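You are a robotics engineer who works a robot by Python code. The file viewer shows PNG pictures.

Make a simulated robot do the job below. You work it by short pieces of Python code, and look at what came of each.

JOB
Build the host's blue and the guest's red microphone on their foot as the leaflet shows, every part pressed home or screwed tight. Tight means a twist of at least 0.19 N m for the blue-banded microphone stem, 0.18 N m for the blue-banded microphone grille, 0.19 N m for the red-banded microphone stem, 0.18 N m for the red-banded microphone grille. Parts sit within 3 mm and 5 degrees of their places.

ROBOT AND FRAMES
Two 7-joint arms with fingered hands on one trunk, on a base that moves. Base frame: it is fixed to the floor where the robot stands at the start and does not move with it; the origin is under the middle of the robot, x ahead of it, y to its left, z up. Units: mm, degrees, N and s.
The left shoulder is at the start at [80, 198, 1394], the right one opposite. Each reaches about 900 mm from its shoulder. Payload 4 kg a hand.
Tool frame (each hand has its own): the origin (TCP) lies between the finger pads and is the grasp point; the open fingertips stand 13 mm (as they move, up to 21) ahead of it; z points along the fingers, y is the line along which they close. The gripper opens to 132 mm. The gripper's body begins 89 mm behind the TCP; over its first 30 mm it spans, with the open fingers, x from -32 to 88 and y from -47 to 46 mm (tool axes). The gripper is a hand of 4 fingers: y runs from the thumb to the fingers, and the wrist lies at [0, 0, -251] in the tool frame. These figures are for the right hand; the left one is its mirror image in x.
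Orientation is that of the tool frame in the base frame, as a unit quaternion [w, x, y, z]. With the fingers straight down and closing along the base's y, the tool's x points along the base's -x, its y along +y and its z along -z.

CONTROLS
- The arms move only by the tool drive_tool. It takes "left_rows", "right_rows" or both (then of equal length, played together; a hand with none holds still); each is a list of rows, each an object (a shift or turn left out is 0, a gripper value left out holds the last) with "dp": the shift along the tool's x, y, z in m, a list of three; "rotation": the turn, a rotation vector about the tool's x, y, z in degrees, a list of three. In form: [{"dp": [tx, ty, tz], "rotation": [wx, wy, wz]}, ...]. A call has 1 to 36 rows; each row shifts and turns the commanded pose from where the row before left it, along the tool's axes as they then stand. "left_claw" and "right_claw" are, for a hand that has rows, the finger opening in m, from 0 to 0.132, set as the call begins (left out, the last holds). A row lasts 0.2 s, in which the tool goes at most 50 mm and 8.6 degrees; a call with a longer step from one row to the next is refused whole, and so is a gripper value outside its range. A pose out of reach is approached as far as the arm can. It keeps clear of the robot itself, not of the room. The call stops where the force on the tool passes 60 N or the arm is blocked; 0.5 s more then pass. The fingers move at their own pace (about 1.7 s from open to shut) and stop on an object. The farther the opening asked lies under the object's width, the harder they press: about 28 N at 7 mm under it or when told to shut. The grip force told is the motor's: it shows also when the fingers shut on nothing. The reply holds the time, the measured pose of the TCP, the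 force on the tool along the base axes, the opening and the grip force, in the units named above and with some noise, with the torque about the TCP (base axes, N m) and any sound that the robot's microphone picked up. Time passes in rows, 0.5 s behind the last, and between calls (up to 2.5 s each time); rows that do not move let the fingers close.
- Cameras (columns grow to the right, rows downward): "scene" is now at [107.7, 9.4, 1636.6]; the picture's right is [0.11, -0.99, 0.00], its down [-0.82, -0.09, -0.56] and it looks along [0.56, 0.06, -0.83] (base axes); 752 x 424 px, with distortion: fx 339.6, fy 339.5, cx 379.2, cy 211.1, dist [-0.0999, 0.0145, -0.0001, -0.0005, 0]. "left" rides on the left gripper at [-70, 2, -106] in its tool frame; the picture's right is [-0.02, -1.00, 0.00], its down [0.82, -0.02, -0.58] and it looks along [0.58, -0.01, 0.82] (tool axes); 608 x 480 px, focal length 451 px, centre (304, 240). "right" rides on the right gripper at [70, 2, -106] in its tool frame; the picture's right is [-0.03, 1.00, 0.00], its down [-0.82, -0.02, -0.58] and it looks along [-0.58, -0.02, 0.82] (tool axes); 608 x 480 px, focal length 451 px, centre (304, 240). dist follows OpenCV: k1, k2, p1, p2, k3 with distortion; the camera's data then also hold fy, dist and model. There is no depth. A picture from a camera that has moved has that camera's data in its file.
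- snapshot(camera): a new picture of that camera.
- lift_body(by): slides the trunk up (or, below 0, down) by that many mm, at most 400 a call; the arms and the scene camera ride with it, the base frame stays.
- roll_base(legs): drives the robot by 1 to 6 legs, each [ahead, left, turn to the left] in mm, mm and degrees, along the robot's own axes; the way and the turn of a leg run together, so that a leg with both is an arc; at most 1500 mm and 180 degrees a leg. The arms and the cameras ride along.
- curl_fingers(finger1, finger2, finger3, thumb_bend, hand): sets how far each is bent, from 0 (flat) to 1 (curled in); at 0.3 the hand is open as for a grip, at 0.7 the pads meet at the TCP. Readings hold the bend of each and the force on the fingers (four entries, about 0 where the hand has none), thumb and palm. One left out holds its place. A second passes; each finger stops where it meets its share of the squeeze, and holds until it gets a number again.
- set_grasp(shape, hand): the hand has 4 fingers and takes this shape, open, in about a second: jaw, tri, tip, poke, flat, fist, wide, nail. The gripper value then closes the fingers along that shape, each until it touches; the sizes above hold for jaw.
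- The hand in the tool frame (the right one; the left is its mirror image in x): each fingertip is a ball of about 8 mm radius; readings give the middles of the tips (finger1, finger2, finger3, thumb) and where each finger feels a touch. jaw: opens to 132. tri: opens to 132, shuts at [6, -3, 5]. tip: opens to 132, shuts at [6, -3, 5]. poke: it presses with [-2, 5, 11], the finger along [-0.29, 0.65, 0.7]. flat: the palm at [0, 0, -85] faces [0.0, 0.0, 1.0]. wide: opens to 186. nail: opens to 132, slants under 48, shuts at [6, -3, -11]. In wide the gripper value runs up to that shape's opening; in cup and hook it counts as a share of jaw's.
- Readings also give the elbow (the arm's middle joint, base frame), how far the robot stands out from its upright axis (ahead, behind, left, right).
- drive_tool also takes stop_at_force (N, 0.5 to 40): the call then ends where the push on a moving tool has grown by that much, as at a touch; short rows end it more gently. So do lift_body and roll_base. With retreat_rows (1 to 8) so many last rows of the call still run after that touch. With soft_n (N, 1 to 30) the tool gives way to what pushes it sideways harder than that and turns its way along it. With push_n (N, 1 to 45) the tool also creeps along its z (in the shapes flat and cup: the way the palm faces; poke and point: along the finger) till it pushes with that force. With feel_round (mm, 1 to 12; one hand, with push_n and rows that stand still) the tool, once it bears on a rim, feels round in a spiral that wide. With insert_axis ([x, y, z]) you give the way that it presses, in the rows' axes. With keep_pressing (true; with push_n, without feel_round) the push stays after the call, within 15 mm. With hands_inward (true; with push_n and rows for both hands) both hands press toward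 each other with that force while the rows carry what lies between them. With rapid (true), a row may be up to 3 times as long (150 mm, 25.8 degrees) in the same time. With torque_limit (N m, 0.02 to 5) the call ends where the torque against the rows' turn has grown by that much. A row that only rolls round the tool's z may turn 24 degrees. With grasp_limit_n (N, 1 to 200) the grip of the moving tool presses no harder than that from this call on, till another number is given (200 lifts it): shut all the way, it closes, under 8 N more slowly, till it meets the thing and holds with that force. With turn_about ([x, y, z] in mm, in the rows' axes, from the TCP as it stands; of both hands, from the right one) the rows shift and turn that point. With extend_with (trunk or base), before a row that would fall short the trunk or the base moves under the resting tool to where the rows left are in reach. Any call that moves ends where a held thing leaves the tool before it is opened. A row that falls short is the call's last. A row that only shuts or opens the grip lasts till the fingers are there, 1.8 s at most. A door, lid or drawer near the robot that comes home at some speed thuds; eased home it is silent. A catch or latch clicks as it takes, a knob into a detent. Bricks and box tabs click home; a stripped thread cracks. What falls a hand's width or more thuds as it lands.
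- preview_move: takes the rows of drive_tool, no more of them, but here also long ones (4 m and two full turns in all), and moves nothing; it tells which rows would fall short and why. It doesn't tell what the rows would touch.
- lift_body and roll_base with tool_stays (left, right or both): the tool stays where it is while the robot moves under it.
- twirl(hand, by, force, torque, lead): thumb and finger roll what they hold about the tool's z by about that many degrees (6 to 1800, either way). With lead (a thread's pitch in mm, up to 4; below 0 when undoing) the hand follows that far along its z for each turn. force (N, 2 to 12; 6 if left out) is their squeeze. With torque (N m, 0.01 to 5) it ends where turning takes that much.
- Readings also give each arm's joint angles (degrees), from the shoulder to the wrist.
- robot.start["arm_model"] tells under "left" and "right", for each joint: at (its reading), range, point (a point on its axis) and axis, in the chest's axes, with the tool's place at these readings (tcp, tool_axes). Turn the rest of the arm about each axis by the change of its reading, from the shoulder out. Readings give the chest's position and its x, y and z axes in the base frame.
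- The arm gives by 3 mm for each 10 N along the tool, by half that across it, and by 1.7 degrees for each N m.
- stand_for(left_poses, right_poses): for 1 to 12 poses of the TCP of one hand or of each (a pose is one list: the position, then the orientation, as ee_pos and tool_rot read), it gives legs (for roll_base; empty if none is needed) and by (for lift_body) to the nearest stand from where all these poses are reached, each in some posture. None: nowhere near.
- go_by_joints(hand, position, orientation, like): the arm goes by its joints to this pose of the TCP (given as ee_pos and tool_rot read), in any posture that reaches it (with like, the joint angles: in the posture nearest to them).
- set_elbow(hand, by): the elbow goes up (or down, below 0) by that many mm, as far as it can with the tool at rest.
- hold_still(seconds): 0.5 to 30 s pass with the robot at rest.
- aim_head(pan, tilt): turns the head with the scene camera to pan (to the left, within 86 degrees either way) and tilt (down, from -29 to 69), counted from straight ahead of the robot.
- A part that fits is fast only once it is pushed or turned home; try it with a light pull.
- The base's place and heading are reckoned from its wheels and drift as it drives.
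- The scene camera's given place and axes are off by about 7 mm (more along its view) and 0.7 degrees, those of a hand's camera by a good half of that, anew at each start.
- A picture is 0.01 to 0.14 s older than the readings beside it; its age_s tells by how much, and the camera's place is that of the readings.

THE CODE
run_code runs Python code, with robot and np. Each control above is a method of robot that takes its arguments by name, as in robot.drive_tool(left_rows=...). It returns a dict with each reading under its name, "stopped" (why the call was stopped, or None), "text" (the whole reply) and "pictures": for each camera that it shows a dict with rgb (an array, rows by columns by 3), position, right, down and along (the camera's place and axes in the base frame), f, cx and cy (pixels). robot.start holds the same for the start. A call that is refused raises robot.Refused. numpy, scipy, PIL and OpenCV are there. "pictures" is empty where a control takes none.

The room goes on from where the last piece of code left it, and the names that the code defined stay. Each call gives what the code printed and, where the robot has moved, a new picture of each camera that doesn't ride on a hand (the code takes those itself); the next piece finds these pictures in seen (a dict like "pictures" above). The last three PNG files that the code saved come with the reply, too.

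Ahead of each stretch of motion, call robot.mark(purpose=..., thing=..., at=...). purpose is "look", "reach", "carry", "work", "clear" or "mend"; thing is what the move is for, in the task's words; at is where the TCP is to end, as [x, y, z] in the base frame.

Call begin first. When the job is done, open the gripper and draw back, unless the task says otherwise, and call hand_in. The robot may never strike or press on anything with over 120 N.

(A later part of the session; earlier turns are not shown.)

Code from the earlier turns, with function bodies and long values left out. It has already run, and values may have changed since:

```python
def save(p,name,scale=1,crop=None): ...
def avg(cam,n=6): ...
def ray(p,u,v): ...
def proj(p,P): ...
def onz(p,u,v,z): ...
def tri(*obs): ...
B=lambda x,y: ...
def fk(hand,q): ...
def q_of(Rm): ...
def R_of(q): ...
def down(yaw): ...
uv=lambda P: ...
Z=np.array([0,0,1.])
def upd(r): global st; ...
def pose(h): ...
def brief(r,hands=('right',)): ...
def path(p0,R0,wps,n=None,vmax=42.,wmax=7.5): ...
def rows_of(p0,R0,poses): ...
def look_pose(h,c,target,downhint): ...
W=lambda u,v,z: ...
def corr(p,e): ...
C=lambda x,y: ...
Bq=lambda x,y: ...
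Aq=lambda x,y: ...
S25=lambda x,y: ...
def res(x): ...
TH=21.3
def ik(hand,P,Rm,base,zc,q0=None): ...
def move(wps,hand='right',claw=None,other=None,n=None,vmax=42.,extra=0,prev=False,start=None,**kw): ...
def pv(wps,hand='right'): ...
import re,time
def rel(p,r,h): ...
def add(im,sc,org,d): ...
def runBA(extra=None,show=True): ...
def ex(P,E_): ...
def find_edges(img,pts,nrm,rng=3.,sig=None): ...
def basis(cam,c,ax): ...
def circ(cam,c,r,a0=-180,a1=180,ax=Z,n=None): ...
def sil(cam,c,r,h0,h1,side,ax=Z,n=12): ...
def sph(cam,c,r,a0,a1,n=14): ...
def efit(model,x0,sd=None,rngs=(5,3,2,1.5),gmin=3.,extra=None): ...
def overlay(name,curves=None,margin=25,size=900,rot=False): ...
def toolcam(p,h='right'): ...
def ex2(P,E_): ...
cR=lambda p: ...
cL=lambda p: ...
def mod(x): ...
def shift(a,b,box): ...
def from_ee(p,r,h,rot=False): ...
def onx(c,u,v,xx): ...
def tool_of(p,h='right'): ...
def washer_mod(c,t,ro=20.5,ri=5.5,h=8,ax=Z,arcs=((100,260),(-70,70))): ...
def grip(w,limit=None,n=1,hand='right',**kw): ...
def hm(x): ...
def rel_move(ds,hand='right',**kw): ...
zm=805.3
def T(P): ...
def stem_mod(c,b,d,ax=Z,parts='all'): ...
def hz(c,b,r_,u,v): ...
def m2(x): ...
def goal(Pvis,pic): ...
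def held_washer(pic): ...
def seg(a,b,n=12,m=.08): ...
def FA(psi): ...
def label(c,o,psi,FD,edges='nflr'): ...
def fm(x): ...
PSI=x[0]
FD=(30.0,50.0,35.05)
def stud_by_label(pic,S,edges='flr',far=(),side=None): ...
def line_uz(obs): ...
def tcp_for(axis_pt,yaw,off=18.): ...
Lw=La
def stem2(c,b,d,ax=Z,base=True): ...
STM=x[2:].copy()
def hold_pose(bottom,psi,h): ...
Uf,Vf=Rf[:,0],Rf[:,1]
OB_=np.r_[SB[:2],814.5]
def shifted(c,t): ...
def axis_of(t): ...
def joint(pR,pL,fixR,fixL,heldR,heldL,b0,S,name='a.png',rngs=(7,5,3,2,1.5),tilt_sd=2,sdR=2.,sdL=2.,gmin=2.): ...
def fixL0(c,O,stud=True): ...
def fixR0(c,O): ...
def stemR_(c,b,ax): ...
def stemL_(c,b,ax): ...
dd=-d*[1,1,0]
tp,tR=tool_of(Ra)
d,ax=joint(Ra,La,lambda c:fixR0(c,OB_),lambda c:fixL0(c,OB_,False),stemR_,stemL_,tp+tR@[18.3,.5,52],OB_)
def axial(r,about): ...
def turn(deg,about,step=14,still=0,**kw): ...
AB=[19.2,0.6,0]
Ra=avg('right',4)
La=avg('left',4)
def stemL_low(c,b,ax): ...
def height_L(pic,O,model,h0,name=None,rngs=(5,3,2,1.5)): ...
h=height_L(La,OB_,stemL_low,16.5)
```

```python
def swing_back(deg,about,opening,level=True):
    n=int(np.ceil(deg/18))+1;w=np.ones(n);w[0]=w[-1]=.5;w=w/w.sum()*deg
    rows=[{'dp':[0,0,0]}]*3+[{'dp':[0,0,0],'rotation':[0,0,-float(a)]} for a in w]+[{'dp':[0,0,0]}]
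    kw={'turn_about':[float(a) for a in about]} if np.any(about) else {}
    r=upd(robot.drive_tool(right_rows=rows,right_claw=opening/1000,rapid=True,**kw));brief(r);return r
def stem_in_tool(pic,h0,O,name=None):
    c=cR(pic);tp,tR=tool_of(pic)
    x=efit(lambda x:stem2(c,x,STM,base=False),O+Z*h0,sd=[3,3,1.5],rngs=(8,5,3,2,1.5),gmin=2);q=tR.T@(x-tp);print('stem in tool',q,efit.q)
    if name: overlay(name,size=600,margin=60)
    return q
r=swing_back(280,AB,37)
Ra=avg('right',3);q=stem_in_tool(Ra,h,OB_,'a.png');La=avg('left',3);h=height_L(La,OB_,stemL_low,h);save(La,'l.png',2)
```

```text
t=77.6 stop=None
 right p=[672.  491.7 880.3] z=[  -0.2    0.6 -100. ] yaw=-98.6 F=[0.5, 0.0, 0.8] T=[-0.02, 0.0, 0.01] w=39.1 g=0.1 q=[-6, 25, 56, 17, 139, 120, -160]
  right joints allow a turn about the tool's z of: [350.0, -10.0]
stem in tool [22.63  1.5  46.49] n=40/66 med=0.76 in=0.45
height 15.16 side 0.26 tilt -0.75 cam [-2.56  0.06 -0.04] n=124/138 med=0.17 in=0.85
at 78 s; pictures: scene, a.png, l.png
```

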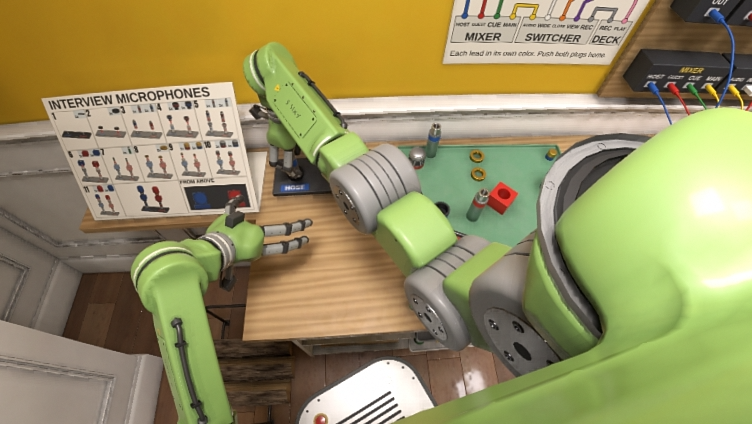

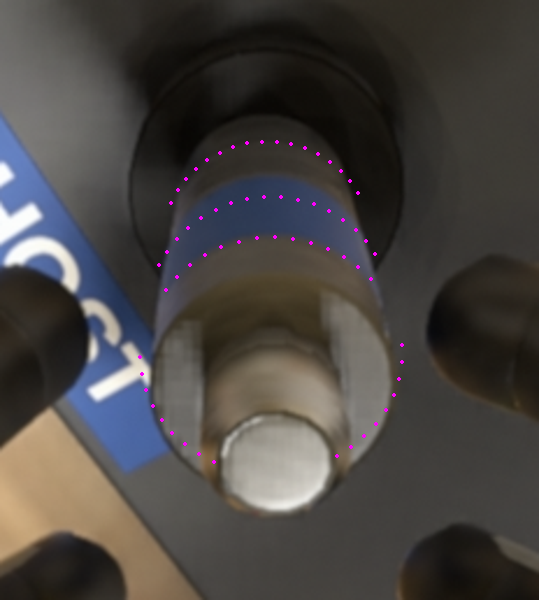

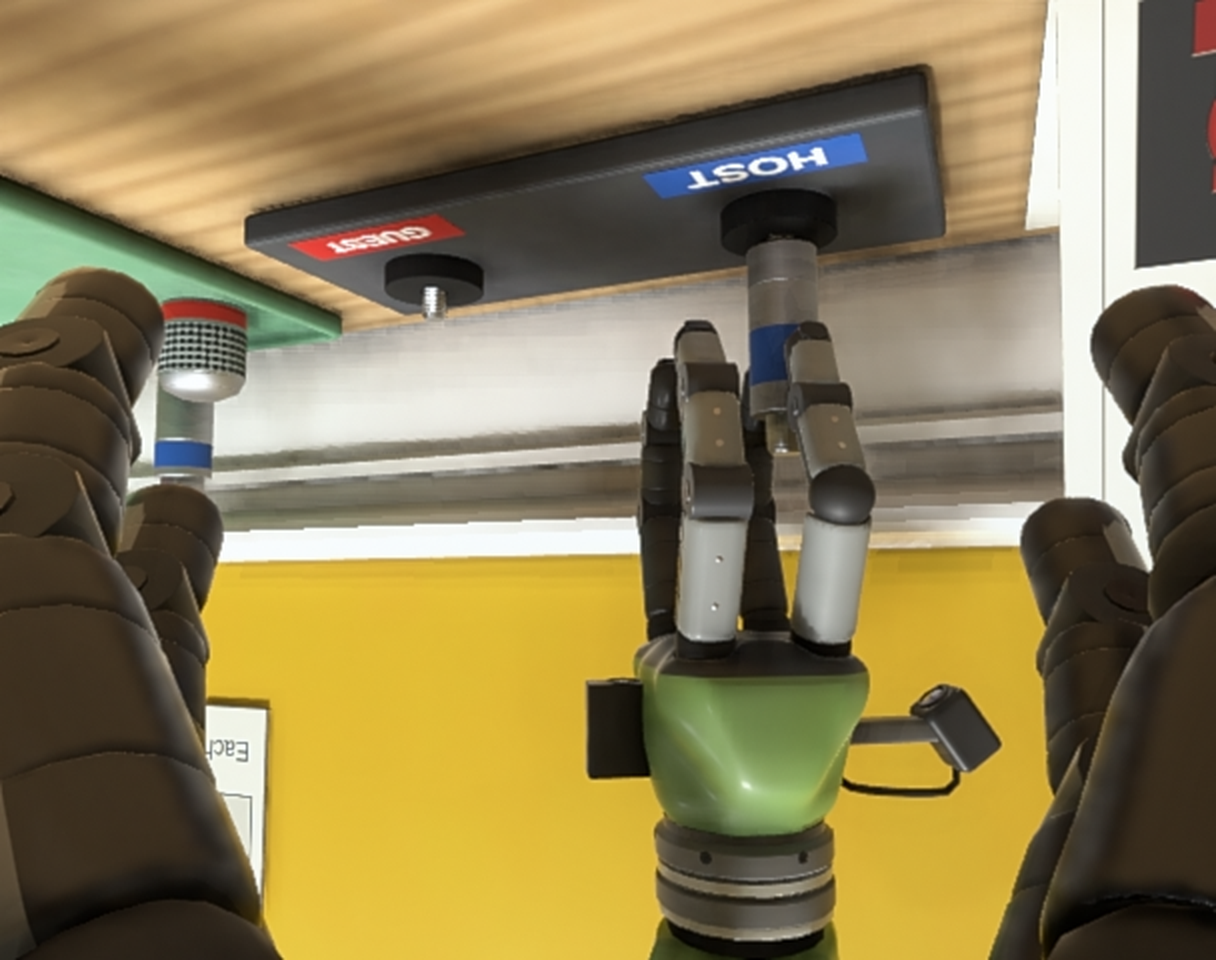

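```python
from scipy.ndimage import gaussian_filter
import itertools
def coarse(model,x0,span,step=1.):
    """grid search over the first len(span) params"""
    G={}
    def grads(cam):
        k=id(cam['rgb'])
        if k not in G:
            f=np.sqrt(cam['rgb'].astype(float))*16
            G[k]=(gaussian_filter(f,(1.3,1.3,0),order=(0,1,0)),gaussian_filter(f,(1.3,1.3,0),order=(1,0,0)))
        return G[k]
    best=(-1,None);x0=np.array(x0,float)
    for d in itertools.product(*[np.arange(-s,s+1e-6,step) if s else [0] for s in span]):
        x=x0.copy();x[:len(d)]+=d;sc=[]
        for cam,P in model(x):
            q=proj(cam,P);t=np.gradient(q,axis=0);t/=np.linalg.norm(t,axis=1)[:,None]+1e-9
            gx,gy=grads(cam);H,Wd=gx.shape[:2];i=np.clip(q[:,1].astype(int),0,H-1);j=np.clip(q[:,0].astype(int),0,Wd-1)
            sc.append(np.minimum(np.linalg.norm(gx[i,j]*t[:,1:]-gy[i,j]*t[:,:1],axis=1),8))
        s=np.concatenate(sc).mean()
        if s>best[0]: best=(s,x)
    return best[1]
def stem3(c,b): return stem2(c,b,STM,base=True)+[(c,sil(c,b,12.5,6,50,s)) for s in(1,-1)]
def in_tool(pic,model,x0,span=(4,4,2),name=None,sd=(3,3,1.5)):
    c=cR(pic);tp,tR=tool_of(pic)
    x=coarse(lambda x:model(c,x),x0,span)
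    x=efit(lambda x:model(c,x),x,sd=sd,rngs=(3,2,1.5),gmin=2);q=tR.T@(x-tp);print('seen at',x,'in tool',q,efit.q)
    if name: overlay(name,size=600,margin=60)
    return q,x
t0=time.time();q,x=in_tool(Ra,stem3,OB_+Z*h,name='a.png');print(time.time()-t0)
```

```text
seen at [677.31 508.46 831.52] in tool [18.03  1.52 49.5 ] n=99/104 med=0.34 in=0.67
1.5692253112792969
at 78 s; pictures: a.png
```

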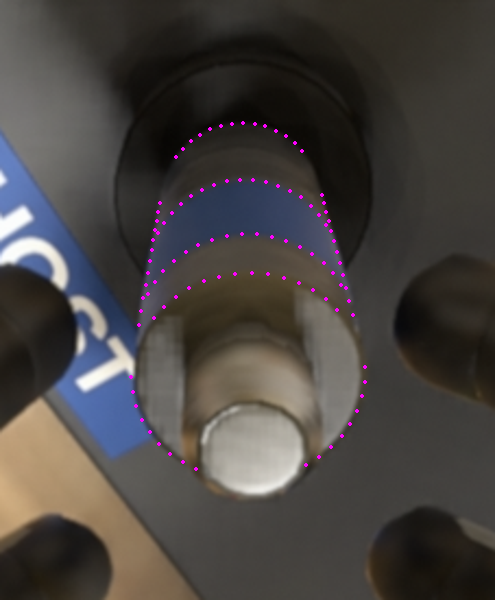

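```python
def regrip(q,want=(18.2,0.5),w=0,dz=0,n=4):
    rows=[{'dp':[(q[0]-want[0])/1000,(q[1]-want[1])/1000,dz/1000]}]+[{'dp':[0,0,0]}]*(n-1)
    r=upd(robot.drive_tool(right_rows=rows,right_claw=w/1000));brief(r);print('  ff',r['right_finger forces'],r['right_fingertips']);return r
r=regrip(q,w=0)
AB=[18.3,0.5,0]
r=turn(280,AB,step=8.3,push_n=3,torque_limit=0.13)
La=avg('left',3);h=height_L(La,OB_,stemL_low,13);save(La,'l.png',5,(280,50,520,260))
```

```text
t=78.9 stop=None
 right p=[673.4 491.8 880.8] z=[  -0.1    0.4 -100. ] yaw=-98.9 F=[-0.2, 0.3, 0.6] T=[0.01, 0.03, -0.02] w=21.0 g=0.1 q=[-6, 25, 56, 17, 139, 120, -160]
  right joints allow a turn about the tool's z of: [350.0, -10.0]
  ff [0.1, 0.0, 0.1, 0.0, 0.2, 0.0] [[17.9, 20.4, 4.6], [-18.5, 13.6, 5.0], [-18.5, -14.1, 4.9], [18.8, -20.1, 5.2]]
t=86.2 stop=None
 right p=[693.4 503.8 874.2] z=[   0.4    1.  -100. ] yaw=-19.2 F=[3.5, 1.4, 2.7] T=[-0.02, 0.05, -0.04] w=15.9 g=28.6 q=[-5, 41, 14, 52, 131, 134, 112]
  right joints allow a turn about the tool's z of: [60.0, -290.0]
  axial torque 0.007 axis at [676.29 510.3  874.2 ] [27.8, 0.0, 0.0, 0.0, 24.6, 0.1]
height 15.76 side 0.11 tilt -0.31 cam [-2.54  0.18 -0.1 ] n=120/138 med=0.17 in=0.88
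at 86 s; pictures: scene, l.png
```

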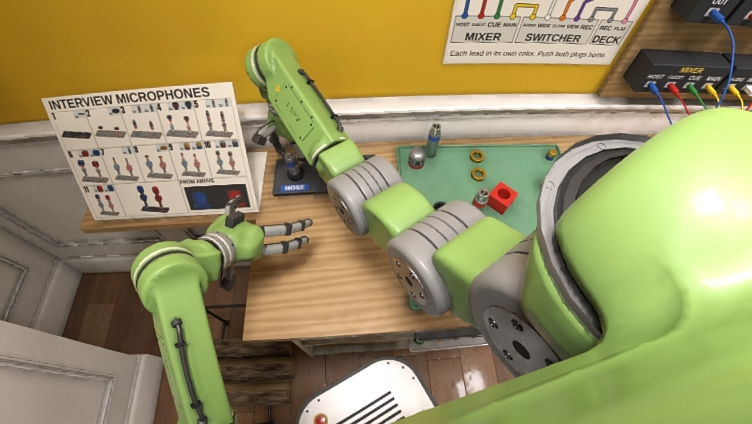

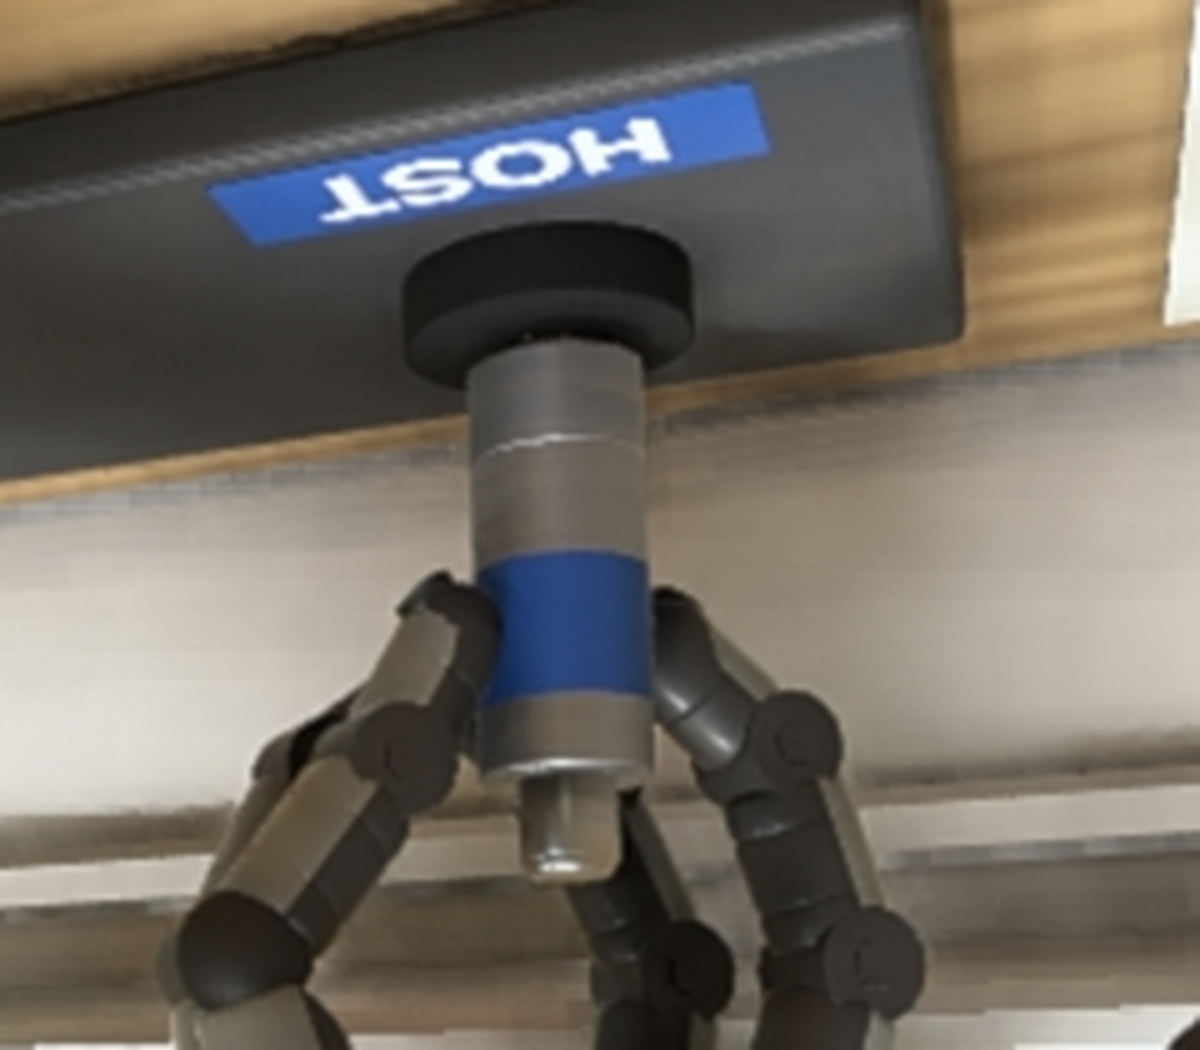

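```python
def stroke(O,h,deg=270,back=270,step=8.3,lim=0.13,zwant=47.):
    swing_back(back,AB,37)
    pic=avg('right',2);q,x=in_tool(pic,stem3,O+Z*h,name='a.png')
    e=np.array([q[0]-18.2,q[1]-.5])
    if np.abs(e).max()>4: print('off centre',e);return None
    r=upd(robot.drive_tool(right_rows=[{'dp':[e[0]/1000,e[1]/1000,float(np.clip(q[2]-zwant,-3,3))/1000]}]+[{'dp':[0,0,0]}]*5,right_claw=0.0))
    if min(r['right_finger forces'][0],r['right_finger forces'][4])<15: r=grip(0)
    print('  ff',r['right_finger forces'])
    return turn(deg,AB,step=step,push_n=2.5,torque_limit=lim)
for i in range(4):
    r=stroke(OB_,h)
    if r is None: break
    La=avg('left',3);h=height_L(La,OB_,stemL_low,h-1.1)
    if r['stopped']: break
save(La,'l.png',5,(280,50,520,260))
```

```text
t=91.7 stop=None
 right p=[670.2 492.6 871.1] z=[  -0.5    0.6 -100. ] yaw=-108.6 F=[-1.0, -0.1, -0.4] T=[0.02, 0.02, 0.0] w=36.0 g=0.2 q=[-7, 24, 51, 24, 138, 122, -151]
  right joints allow a turn about the tool's z of: [330.0, -20.0]
seen at [675.66 509.02 830.6 ] in tool [18.12  0.24 42.28] n=100/104 med=0.39 in=0.65
t=94.2 stop=None
 right p=[668.1 491.3 873.3] z=[  -0.3    0.5 -100. ] yaw=-108.8 F=[-2.0, -1.4, -0.2] T=[-0.06, 0.03, -0.01] w=14.0 g=28.2 q=[-7, 24, 52, 24, 138, 123, -151]
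  right joints allow a turn about the tool's z of: [340.0, -20.0]
  tips [[18.1, 17.9, 3.6], [-18.0, 3.8, 4.2], [-17.4, -5.6, 4.6], [17.6, -16.2, 3.8]] ff [24.1, 0.0, 0.0, 0.1, 25.4, 0.1] [('right_touch', [[18.2, 13.2, 4.2], None, None, [18.4, -11.2, 4.8]])]
  ff [24.1, 0.0, 0.0, 0.1, 25.4, 0.1]
t=101.3 stop=None
 right p=[695.6 503.3 873.2] z=[  -0.    1. -100.] yaw=-19.0 F=[3.1, -1.0, 3.9] T=[-0.01, 0.06, 0.02] w=14.1 g=28.3 q=[-5, 42, 11, 53, 131, 134, 111]
  right joints allow a turn about the tool's z of: [60.0, -290.0]
  axial torque 0.023 axis at [678.46 509.73 873.27] [26.6, 0.1, 0.0, 0.0, 26.3, 0.0]
height 13.06 side 0.04 tilt -0.00 cam [-2.67  0.04  0.02] n=118/138 med=0.16 in=0.87
t=106.9 stop=None
 right p=[669.3 491.2 870.5] z=[  -0.1    0.4 -100. ] yaw=-108.6 F=[-1.0, 0.6, 0.4] T=[0.01, 0.01, -0.02] w=37.5 g=0.1 q=[-7, 24, 49, 27, 137, 124, -152]
  right joints allow a turn about the tool's z of: [330.0, -20.0]
seen at [677.19 509.48 829.06] in tool [18.98  0.28 42.26] n=100/104 med=0.40 in=0.62
t=109.1 stop=None
 right p=[669.7 493.5 871.9] z=[  -0.2    0.3 -100. ] yaw=-109.0 F=[-0.9, 0.2, -0.4] T=[-0.05, -0.01, 0.0] w=14.3 g=28.3 q=[-7, 25, 49, 26, 137, 124, -152]
  right joints allow a turn about the tool's z of: [330.0, -20.0]
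  tips [[18.3, 16.9, 3.7], [-18.2, 4.9, 3.6], [-18.1, -3.2, 3.4], [18.7, -16.6, 4.3]] ff [25.1, 0.0, 0.0, 0.1, 25.3, 0.0] [('right_touch', [[17.5, 12.0, 4.0], None, None, [18.7, -12.0, 4.1]])]
  ff [25.1, 0.0, 0.0, 0.1, 25.3, 0.0]
t=116.2 stop=None
 right p=[692.6 503.5 871.3] z=[  -0.1    0.4 -100. ] yaw=-19.3 F=[1.2, 1.4, 2.3] T=[0.06, 0.06, -0.02] w=13.8 g=28.2 q=[-5, 42, 10, 54, 131, 134, 111]
  right joints allow a turn about the tool's z of: [60.0, -290.0]
  axial torque 0.012 axis at [675.5  510.03 871.35] [27.9, 0.1, 0.1, 0.1, 26.0, 0.1]
height 13.52 side 0.14 tilt -0.37 cam [-2.64  0.12 -0.05] n=127/138 med=0.18 in=0.81
t=121.2 stop=None
 right p=[669.2 491.  868.6] z=[  -0.3    0.  -100. ] yaw=-108.4 F=[0.1, -0.2, -0.3] T=[-0.01, -0.04, 0.03] w=36.4 g=0.2 q=[-7, 25, 47, 28, 137, 124, -152]
  right joints allow a turn about the tool's z of: [330.0, -20.0]
seen at [677.77 509.47 827.19] in tool [18.37  0.13 41.63] n=95/104 med=0.38 in=0.67
t=123.4 stop=None
 right p=[668.8 492.8 871.6] z=[  -0.3    0.  -100. ] yaw=-108.6 F=[-1.5, 0.7, 0.6] T=[-0.02, 0.01, 0.05] w=12.1 g=28.4 q=[-7, 25, 47, 28, 136, 125, -152]
  right joints allow a turn about the tool's z of: [330.0, -20.0]
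  tips [[18.6, 17.8, 4.8], [-17.4, 3.8, 4.6], [-17.9, -6.0, 3.7], [19.6, -15.8, 4.7]] ff [25.8, 0.0, 0.0, 0.0, 27.6, 0.1] [('right_touch', [[17.8, 13.4, 4.4], None, None, [19.1, -11.2, 4.3]])]
  ff [25.8, 0.0, 0.0, 0.0, 27.6, 0.1]
t=130.5 stop=None
 right p=[693.1 503.6 870.7] z=[  -0.2    0.2 -100. ] yaw=-18.9 F=[-0.2, -2.0, 2.8] T=[-0.02, 0.06, 0.08] w=12.1 g=27.5 q=[-6, 43, 9, 54, 131, 134, 111]
  right joints allow a turn about the tool's z of: [60.0, -290.0]
  axial torque 0.044 axis at [675.95 510.   870.74] [26.8, 0.1, 0.0, 0.0, 29.1, 0.0]
height 12.41 side 0.01 tilt -0.25 cam [-2.69  0.19 -0.01] n=131/138 med=0.22 in=0.79
t=137.0 stop=None
 right p=[668.8 494.  868.9] z=[  -0.4    0.5 -100. ] yaw=-108.6 F=[-0.5, 0.1, -0.3] T=[-0.01, 0.01, 0.02] w=37.9 g=0.0 q=[-7, 25, 46, 29, 137, 125, -152]
  right joints allow a turn about the tool's z of: [330.0, -20.0]
seen at [676.9  509.58 826.35] in tool [17.26  1.34 42.66] n=95/104 med=0.45 in=0.66
t=139.9 stop=None
 right p=[669.  493.4 871.4] z=[  -0.2    0.3 -100. ] yaw=-108.6 F=[0.1, 1.2, -0.1] T=[-0.04, -0.01, 0.05] w=13.5 g=27.8 q=[-7, 25, 47, 29, 136, 125, -152]
  right joints allow a turn about the tool's z of: [330.0, -20.0]
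  tips [[18.3, 17.8, 4.4], [-18.2, 3.6, 3.2], [-17.9, -4.4, 4.7], [18.1, -15.2, 4.2]] ff [24.2, 0.1, 0.0, 0.1, 25.1, 0.0] [('right_touch', [[18.3, 13.2, 3.9], None, None, [18.0, -12.5, 3.4]])]
  ff [24.2, 0.1, 0.0, 0.1, 25.1, 0.0]
t=147.2 stop=stopped in row 33 (right hand): the torque grew by the amount asked; the commanded pose is now the measured one
 right p=[694.2 505.1 868.8] z=[  -0.1    0.8 -100. ] yaw=-14.6 F=[0.1, 2.3, -0.1] T=[0.01, 0.02, 0.05] w=13.4 g=27.9 q=[-5, 43, 9, 54, 131, 133, 107]
  right joints allow a turn about the tool's z of: [60.0, -290.0] | stopped in row 33 (right hand): the torque grew by the amount asked; the commanded pose is now the measured one
  axial torque 0.091 axis at [676.62 510.19 868.86] [28.1, 0.0, 0.0, 0.0, 26.4, 0.0]
height 11.26 side 0.20 tilt -0.26 cam [-2.44  0.15 -0.03] n=136/138 med=0.20 in=0.75
at 147 s; pictures: scene, a.png, l.png
```

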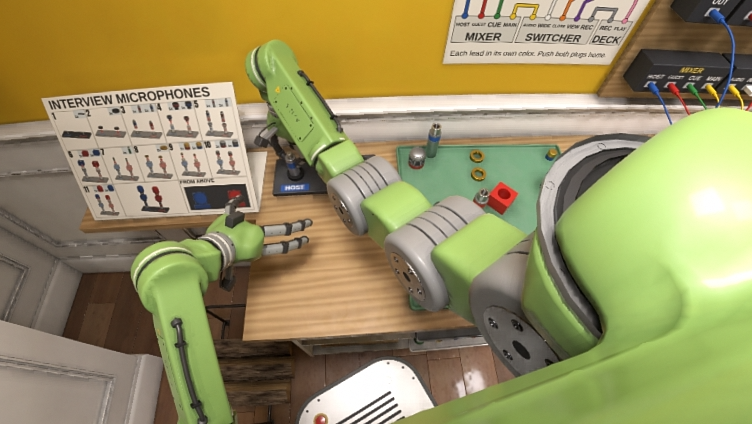

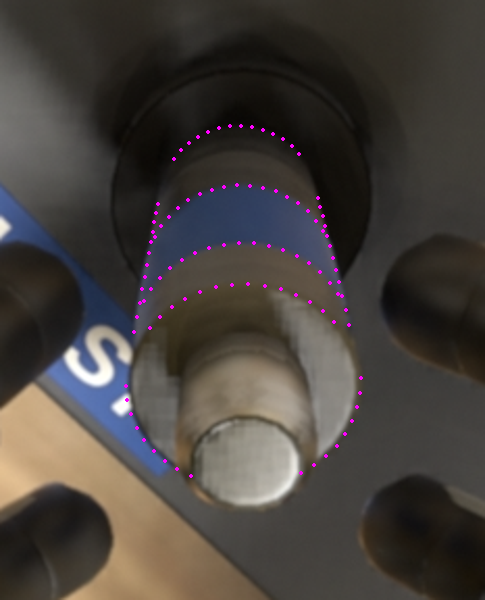

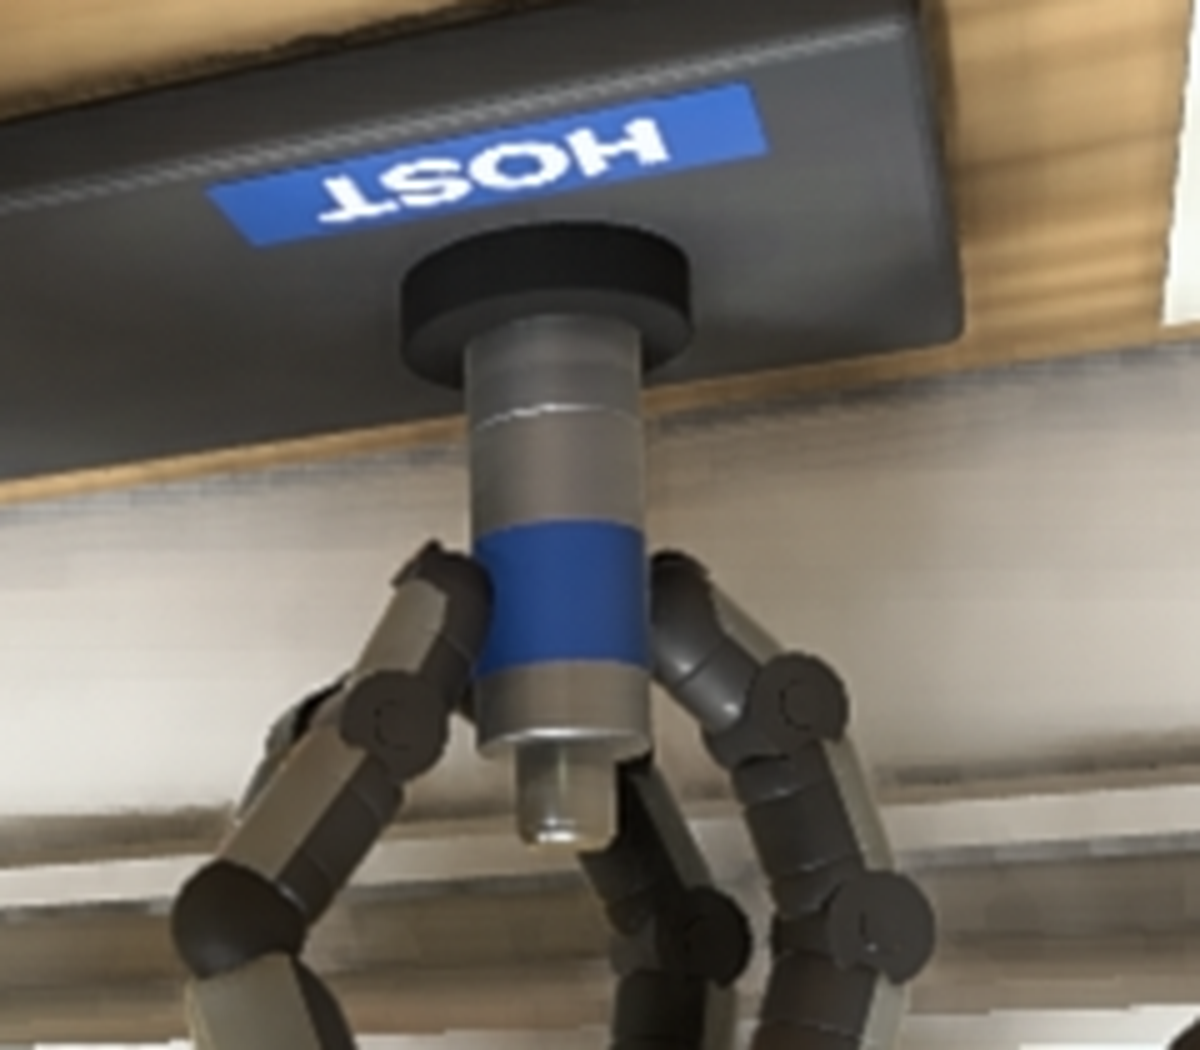

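```python
r=turn(15,AB,step=2.5,still=3,torque_limit=0.16)
print(r['right_mean force'])
```

```text
t=148.5 stop=stopped in row 3 (right hand): the torque grew by the amount asked; the commanded pose is now the measured one
 right p=[694.7 502.8 869.4] z=[  -0.3    0.5 -100. ] yaw=-19.9 F=[1.6, -0.1, 0.3] T=[0.0, 0.01, 0.12] w=13.4 g=28.0 q=[-5, 43, 9, 54, 131, 134, 112]
  right joints allow a turn about the tool's z of: [60.0, -300.0] | stopped in row 3 (right hand): the torque grew by the amount asked; the commanded pose is now the measured one
  axial torque 0.129 axis at [677.67 509.51 869.49] [24.4, 0.1, 0.0, 0.1, 27.5, 0.1]
Traceback (most recent call last):
  File "code59", line 3, in <module>
    print(r['right_mean force'])
          ~^^^^^^^^^^^^^^^^^^^^
KeyError: 'right_mean force'
at 149 s; pictures: scene
```

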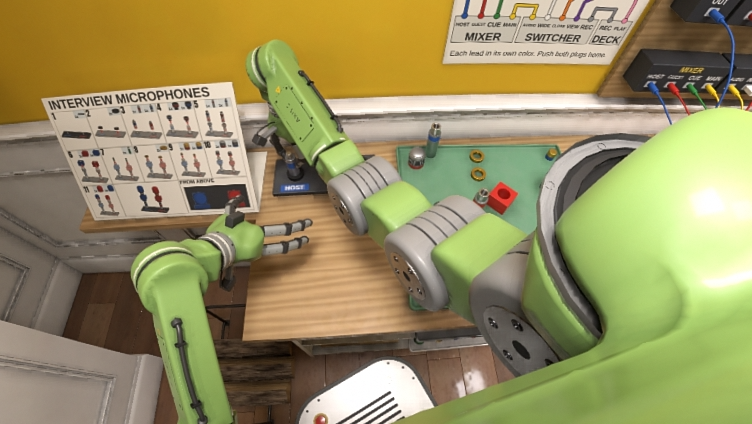

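```python
r=turn(4,AB,step=1.4,still=3,torque_limit=0.3)
print(r.get('right_mean force'))
La=avg('left',4);h=height_L(La,OB_,stemL_low,10.5,'b.png',rngs=(3,2,1.5))
```

```text
t=150.2 stop=None
 right p=[693.7 501.8 869.7] z=[  -0.3    0.5 -100. ] yaw=-23.7 F=[2.4, 0.4, 0.4] T=[-0.02, -0.06, 0.19] w=13.4 g=28.2 q=[-5, 42, 9, 55, 130, 134, 115]
  right joints allow a turn about the tool's z of: [50.0, -300.0]
  axial torque 0.220 axis at [677.14 509.6  869.79] [24.8, 0.0, 0.0, 0.0, 26.5, 0.0]
[2.58, 0.57, 0.03]
height 11.21 side 0.16 tilt -0.46 cam [-2.52  0.11 -0.08] n=134/138 med=0.20 in=0.77
at 150 s; pictures: scene, b.png
```

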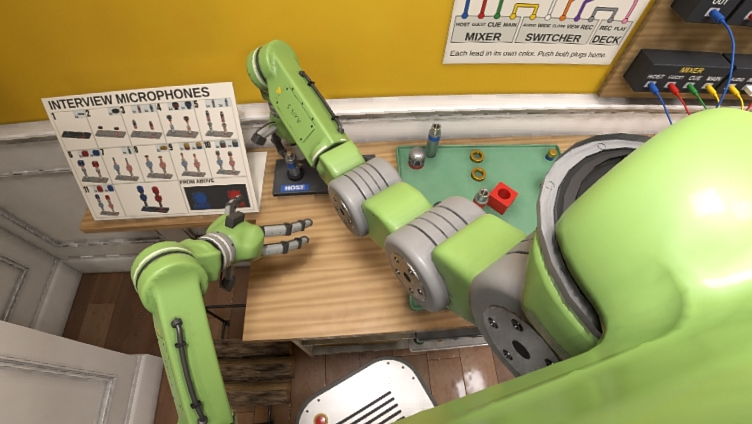

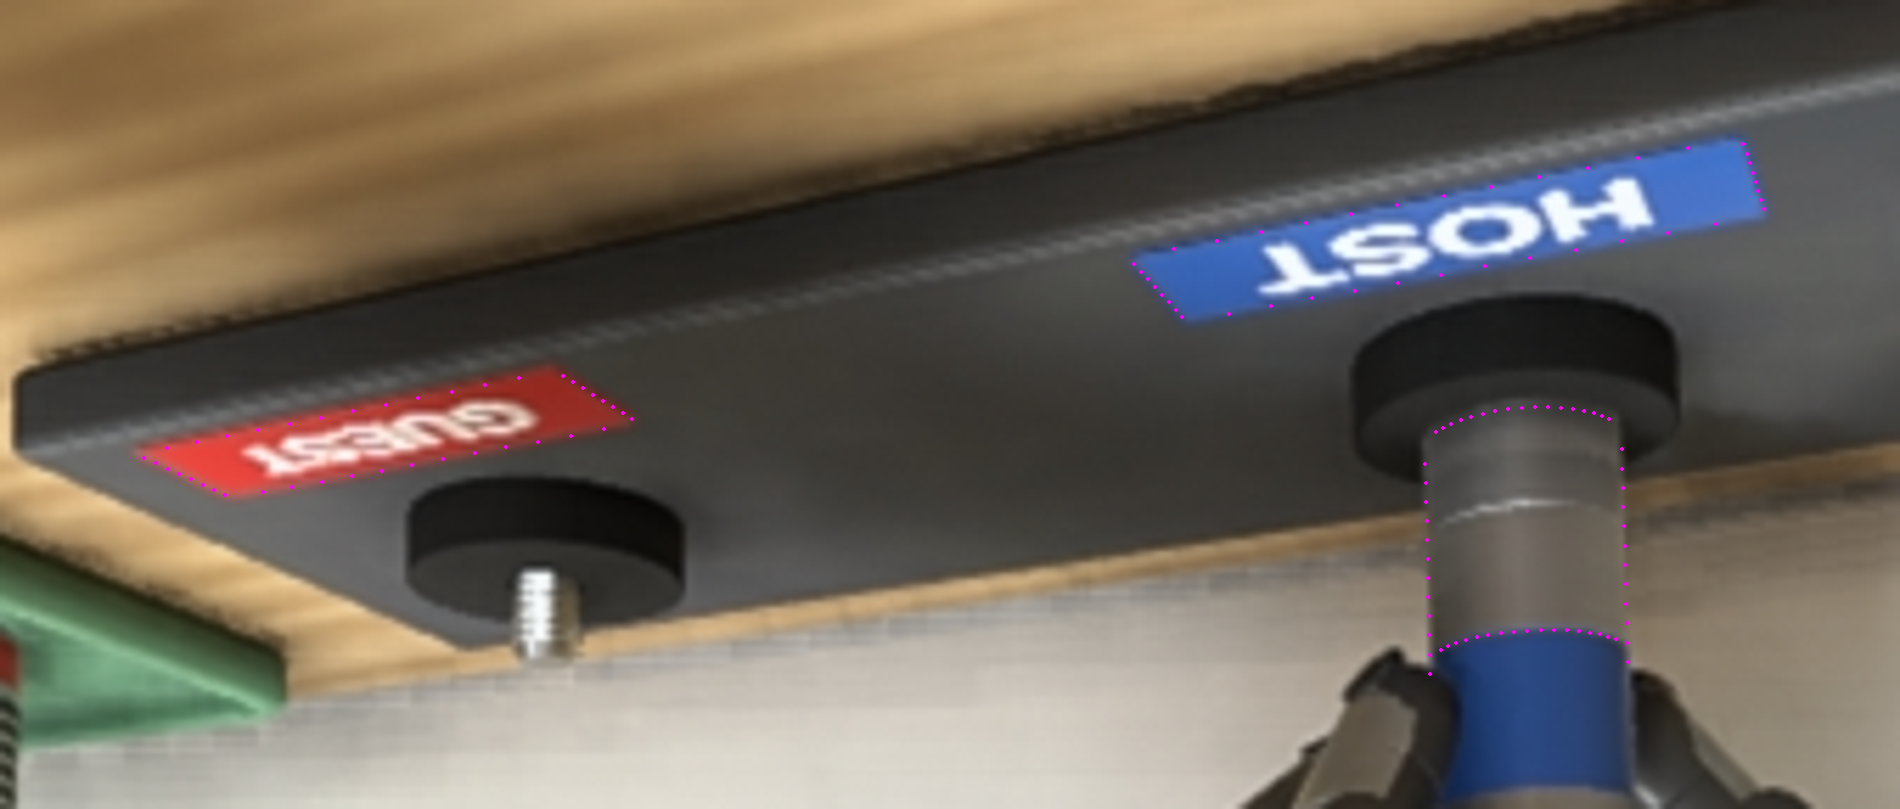

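```python
r=turn(2.6,AB,step=1.3,still=3,torque_limit=0.3)
```

```text
t=151.7 stop=None
 right p=[695.7 500.6 868.7] z=[  -0.1    0.4 -100. ] yaw=-26.2 F=[2.9, -1.1, 0.0] T=[-0.02, -0.02, 0.22] w=13.4 g=27.7 q=[-5, 42, 9, 55, 130, 134, 118]
  right joints allow a turn about the tool's z of: [50.0, -300.0]
  axial torque 0.228 axis at [679.51 509.14 868.75] [23.8, 0.0, 0.0, 0.0, 27.5, 0.1]
at 152 s; pictures: scene
```

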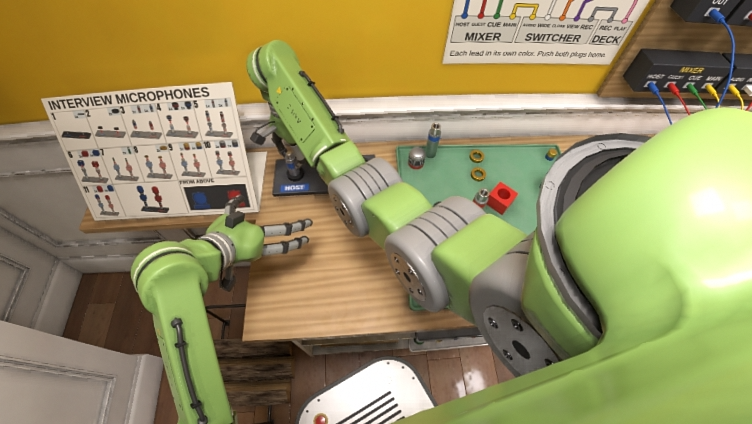

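```python
def foot_pose(pic):
    c=cL(pic)
    def m(x):
        o=OB_+x[:3];return label(c,o,x[3],FD)+label(c,o-FA(x[3])[:,1]*150,x[3],FD)
    x=efit(m,[2.5,0,0,PSI],sd=[3,3,2,2],rngs=(4,3,2,1.5));print('foot',x,efit.q);return x
foot_pose(Lw);foot_pose(avg('left',4))
r=turn(5,AB,step=1.3,still=3,torque_limit=0.2)
foot_pose(avg('left',4))
```

```text
foot [ 2.85  0.85 -1.25 20.38] n=76/80 med=0.21 in=0.97
foot [ 2.75 -0.43 -0.   20.06] n=78/80 med=0.17 in=0.88
t=153.6 stop=None
 right p=[693.8 498.  869.3] z=[  -0.1    0.2 -100. ] yaw=-31.1 F=[3.4, -3.6, 0.5] T=[-0.04, 0.01, 0.35] w=13.4 g=28.2 q=[-5, 42, 8, 56, 130, 135, 122]
  right joints allow a turn about the tool's z of: [50.0, -310.0]
  axial torque 0.337 axis at [678.39 507.88 869.35] [23.9, 0.0, 0.0, 0.0, 28.9, 0.0]
foot [ 3.19 -2.13 -0.59 20.14] n=77/80 med=0.19 in=0.87
at 154 s; pictures: scene
```

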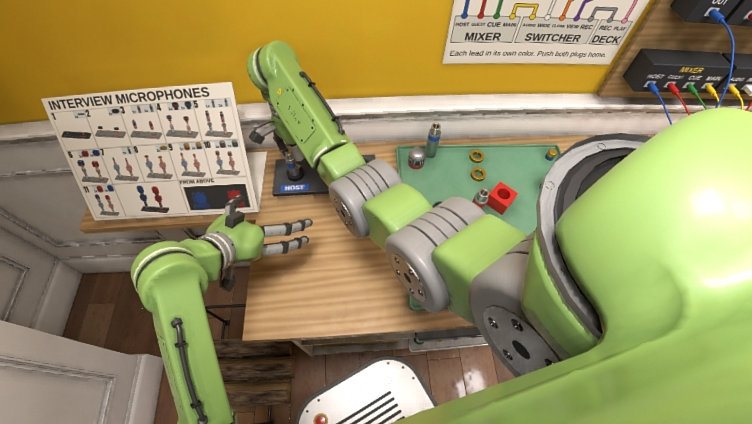

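```python
robot.mark(purpose='clear',thing='blue-banded stem')
r=grip(38)
stR=W(613.7,-419.5,zm)
gp,gR=tcp_for(stR+Z*48,TH+15)
robot.mark(purpose='reach',thing='red-banded stem',at=gp.tolist())
p,Rm=pose('right')
wps=[(p+Z*30,Rm),(p+Z*60-Vf*15,down(TH-48)),(W(795,60,943),down(TH-30)),(W(755,-150,945),down(TH-12)),(W(680,-330,940),down(TH+6)),(gp+Z*52,gR)]
r=move(wps,extra=2)
Ra=avg('right',4);La=avg('left',4);save(Ra,'r.png',2);save(La,'l.png',4,(100,20,560,260));foot_pose(La)
print(shift(Lw,La,(500,20,560,140)),shift(Lw,La,(320,60,440,100)),shift(Lw,La,(140,100,240,135)))
q,x=in_tool(Ra,stem3,stR,name='a.png',span=(4,4,1))
```

```text
t=156.6 stop=None
 right p=[694.  500.3 867.8] z=[  -0.6    0.8 -100. ] yaw=-31.6 F=[-0.2, 0.9, -0.6] T=[-0.02, 0.0, 0.01] w=38.8 g=0.0 q=[-5, 42, 8, 56, 131, 134, 123]
  right joints allow a turn about the tool's z of: [50.0, -310.0]
  tips [[19.0, 26.5, 5.3], [-18.0, 26.4, 4.9], [-18.2, -26.8, 4.6], [18.6, -27.6, 3.7]] ff [0.1, 0.1, 0.0, 0.0, 0.0, 0.1] []
t=161.5 stop=None
 right p=[ 736.  -158.6  913.6] z=[   0.1   -0.4 -100. ] yaw=36.1 F=[0.3, 0.6, -0.1] T=[0.01, 0.0, 0.01] w=38.8 g=0.0 q=[74, -7, 81, 36, 125, 141, -29]
  right joints allow a turn about the tool's z of: [220.0, -150.0]
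foot [ 3.23 -2.11 -0.58 20.08] n=77/80 med=0.19 in=0.86
[0.62 0.39] [0.26 0.33] [0.21 0.46]
seen at [ 723.91 -167.04  805.54] in tool [ 15.6    1.88 107.99] n=101/104 med=0.17 in=0.82
at 162 s; pictures: scene, r.png, l.png, a.png
```

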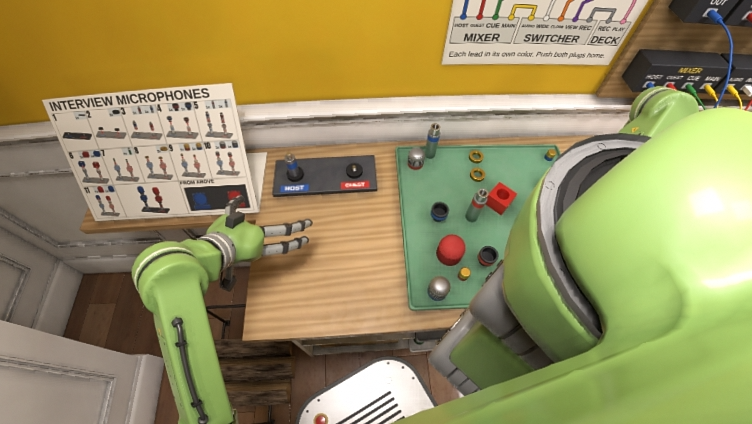

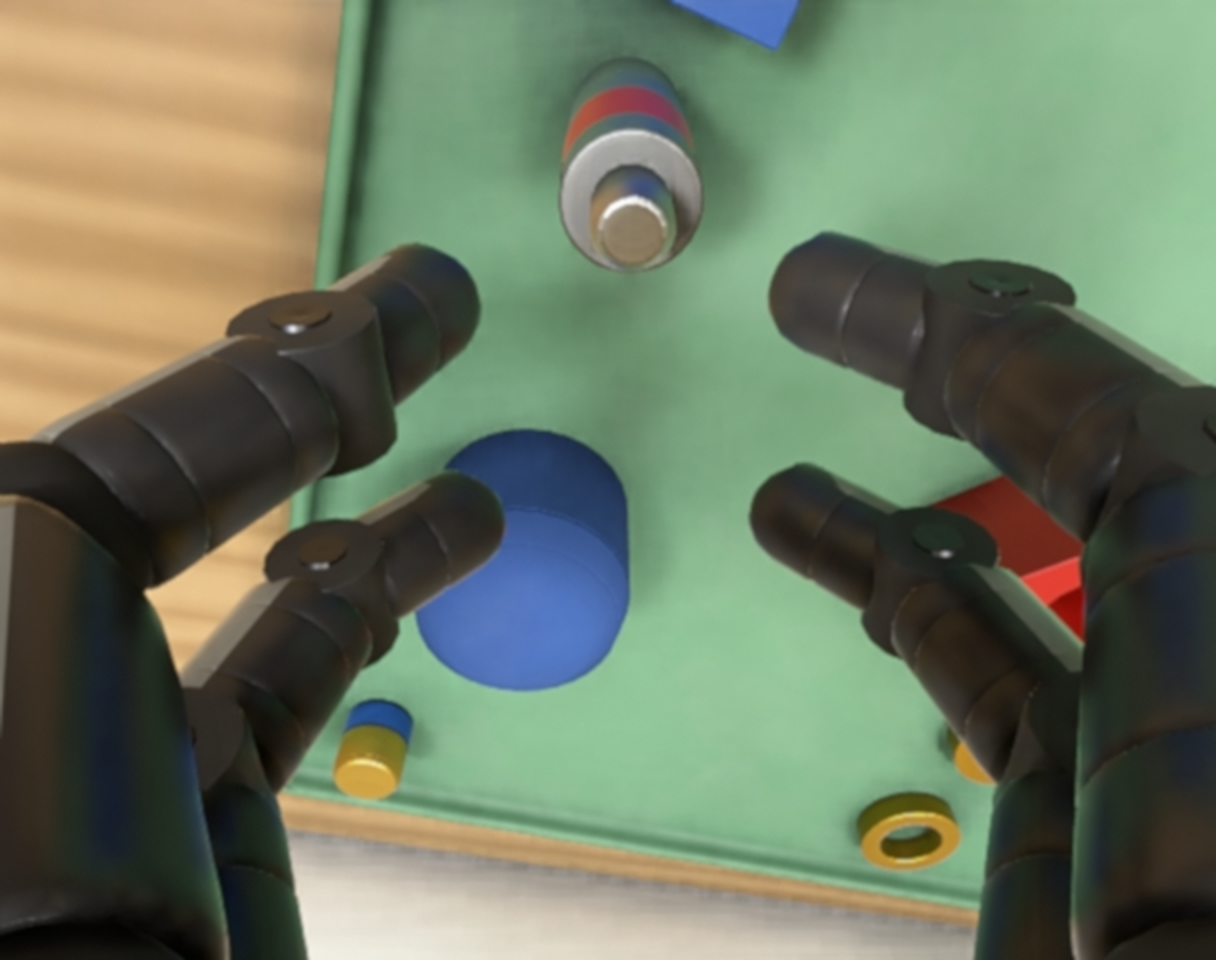

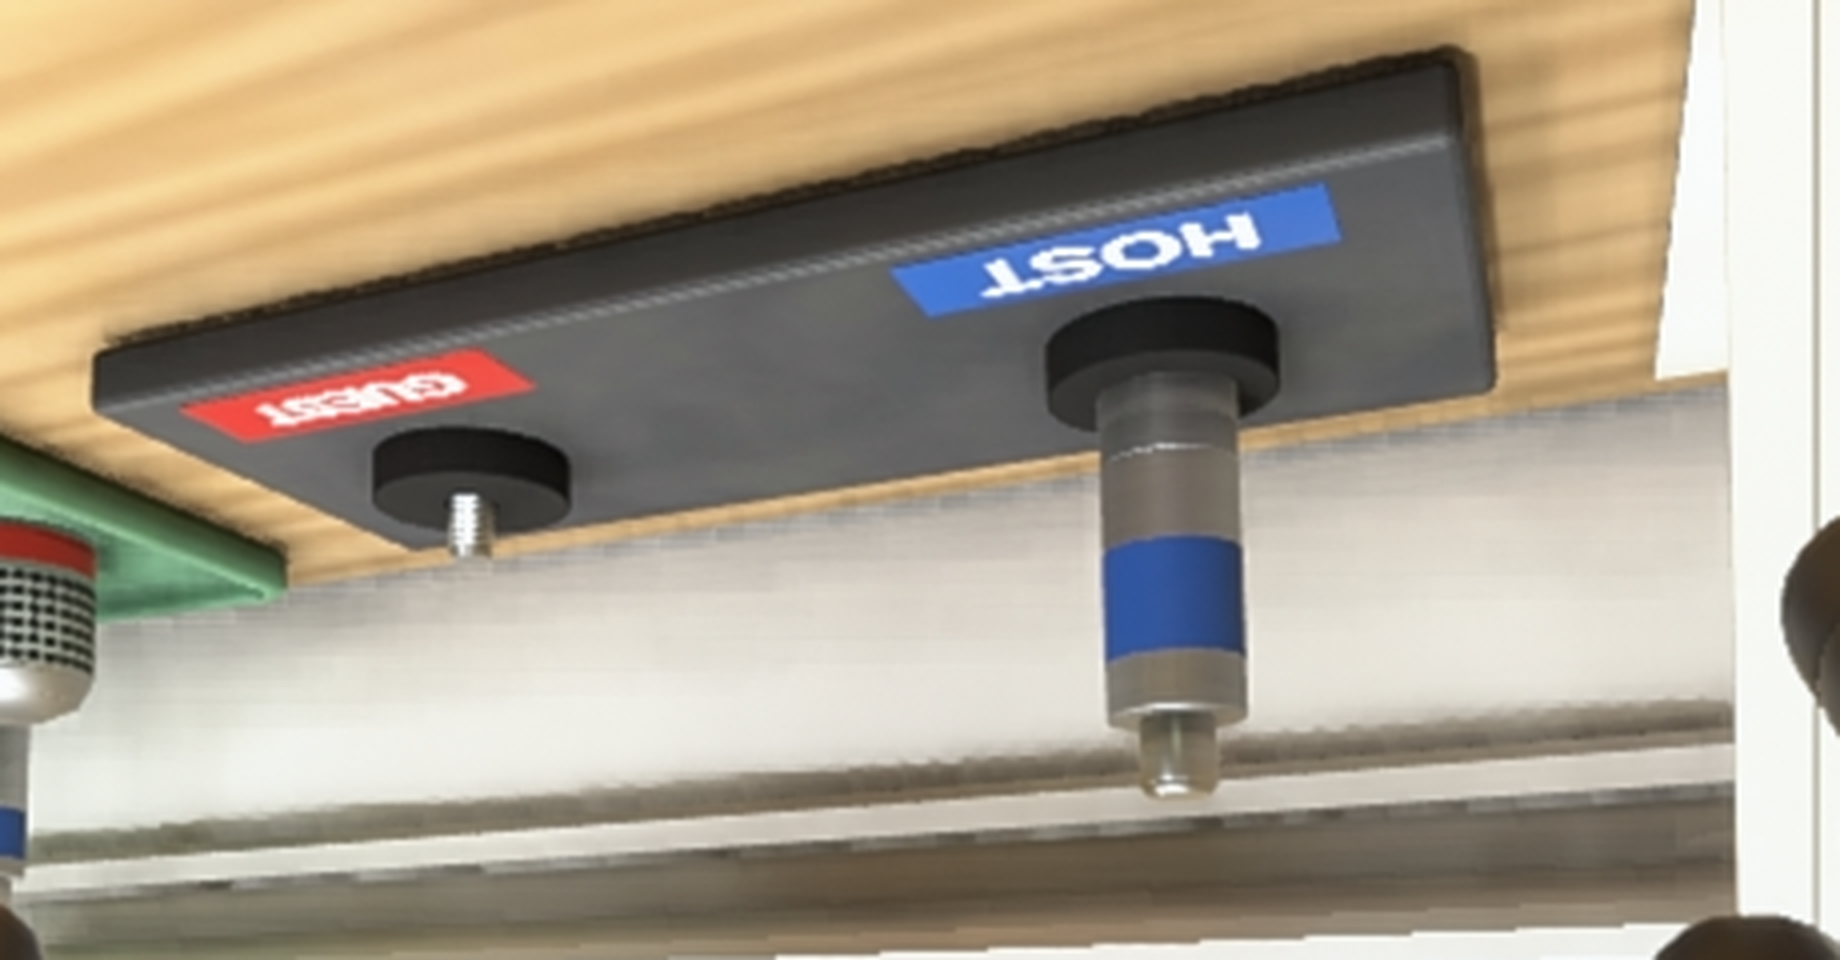

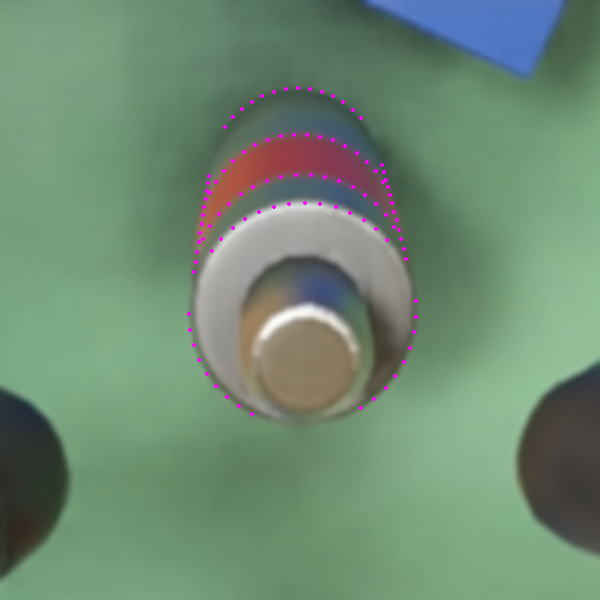

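```python
Lref1=La;Rs2=Ra;stR=x.copy()
gp,gR=tcp_for(stR+Z*47,TH+15,off=18.2);g=goal(gp,Ra)
r=move([(g,gR)],vmax=20,extra=1)
Ra=avg('right',3);q,x=in_tool(Ra,stem3,stR,name='a.png',span=(3,3,1))
def pinch(q,want=(18.2,.5),dz=0,limit=200):
    e=np.array([q[0]-want[0],q[1]-want[1]]);assert np.abs(e).max()<4,e
    r=upd(robot.drive_tool(right_rows=[{'dp':[e[0]/1000,e[1]/1000,dz/1000]}]+[{'dp':[0,0,0]}]*6,right_claw=0.0,grasp_limit_n=limit));brief(r);print('  ff',r['right_finger forces'],r['right_fingertips'])
    return r
r=pinch(q)
```

```text
t=162.9 stop=None
 right p=[ 736.7 -154.3  856.6] z=[   0.1   -0.4 -100. ] yaw=36.1 F=[-0.3, 0.0, 0.6] T=[0.04, 0.01, 0.0] w=38.8 g=0.1 q=[74, -8, 71, 41, 132, 132, -22]
  right joints allow a turn about the tool's z of: [220.0, -160.0]
seen at [ 723.96 -165.54  805.77] in tool [18.6 -0.7 51.2] n=98/104 med=0.26 in=0.78
t=164.8 stop=None
 right p=[ 738.4 -155.3  855.2] z=[   0.1   -0.4 -100. ] yaw=36.1 F=[0.5, 0.7, -0.7] T=[-0.01, 0.01, 0.01] w=15.4 g=28.2 q=[74, -7, 71, 41, 132, 132, -22]
  right joints allow a turn about the tool's z of: [220.0, -160.0]
  ff [13.2, 0.0, 0.1, 0.0, 13.2, 0.1] [[18.3, 16.9, 4.2], [-17.4, 4.9, 3.9], [-18.0, -4.1, 4.4], [19.2, -18.1, 3.7]]
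at 165 s; pictures: scene, a.png
```

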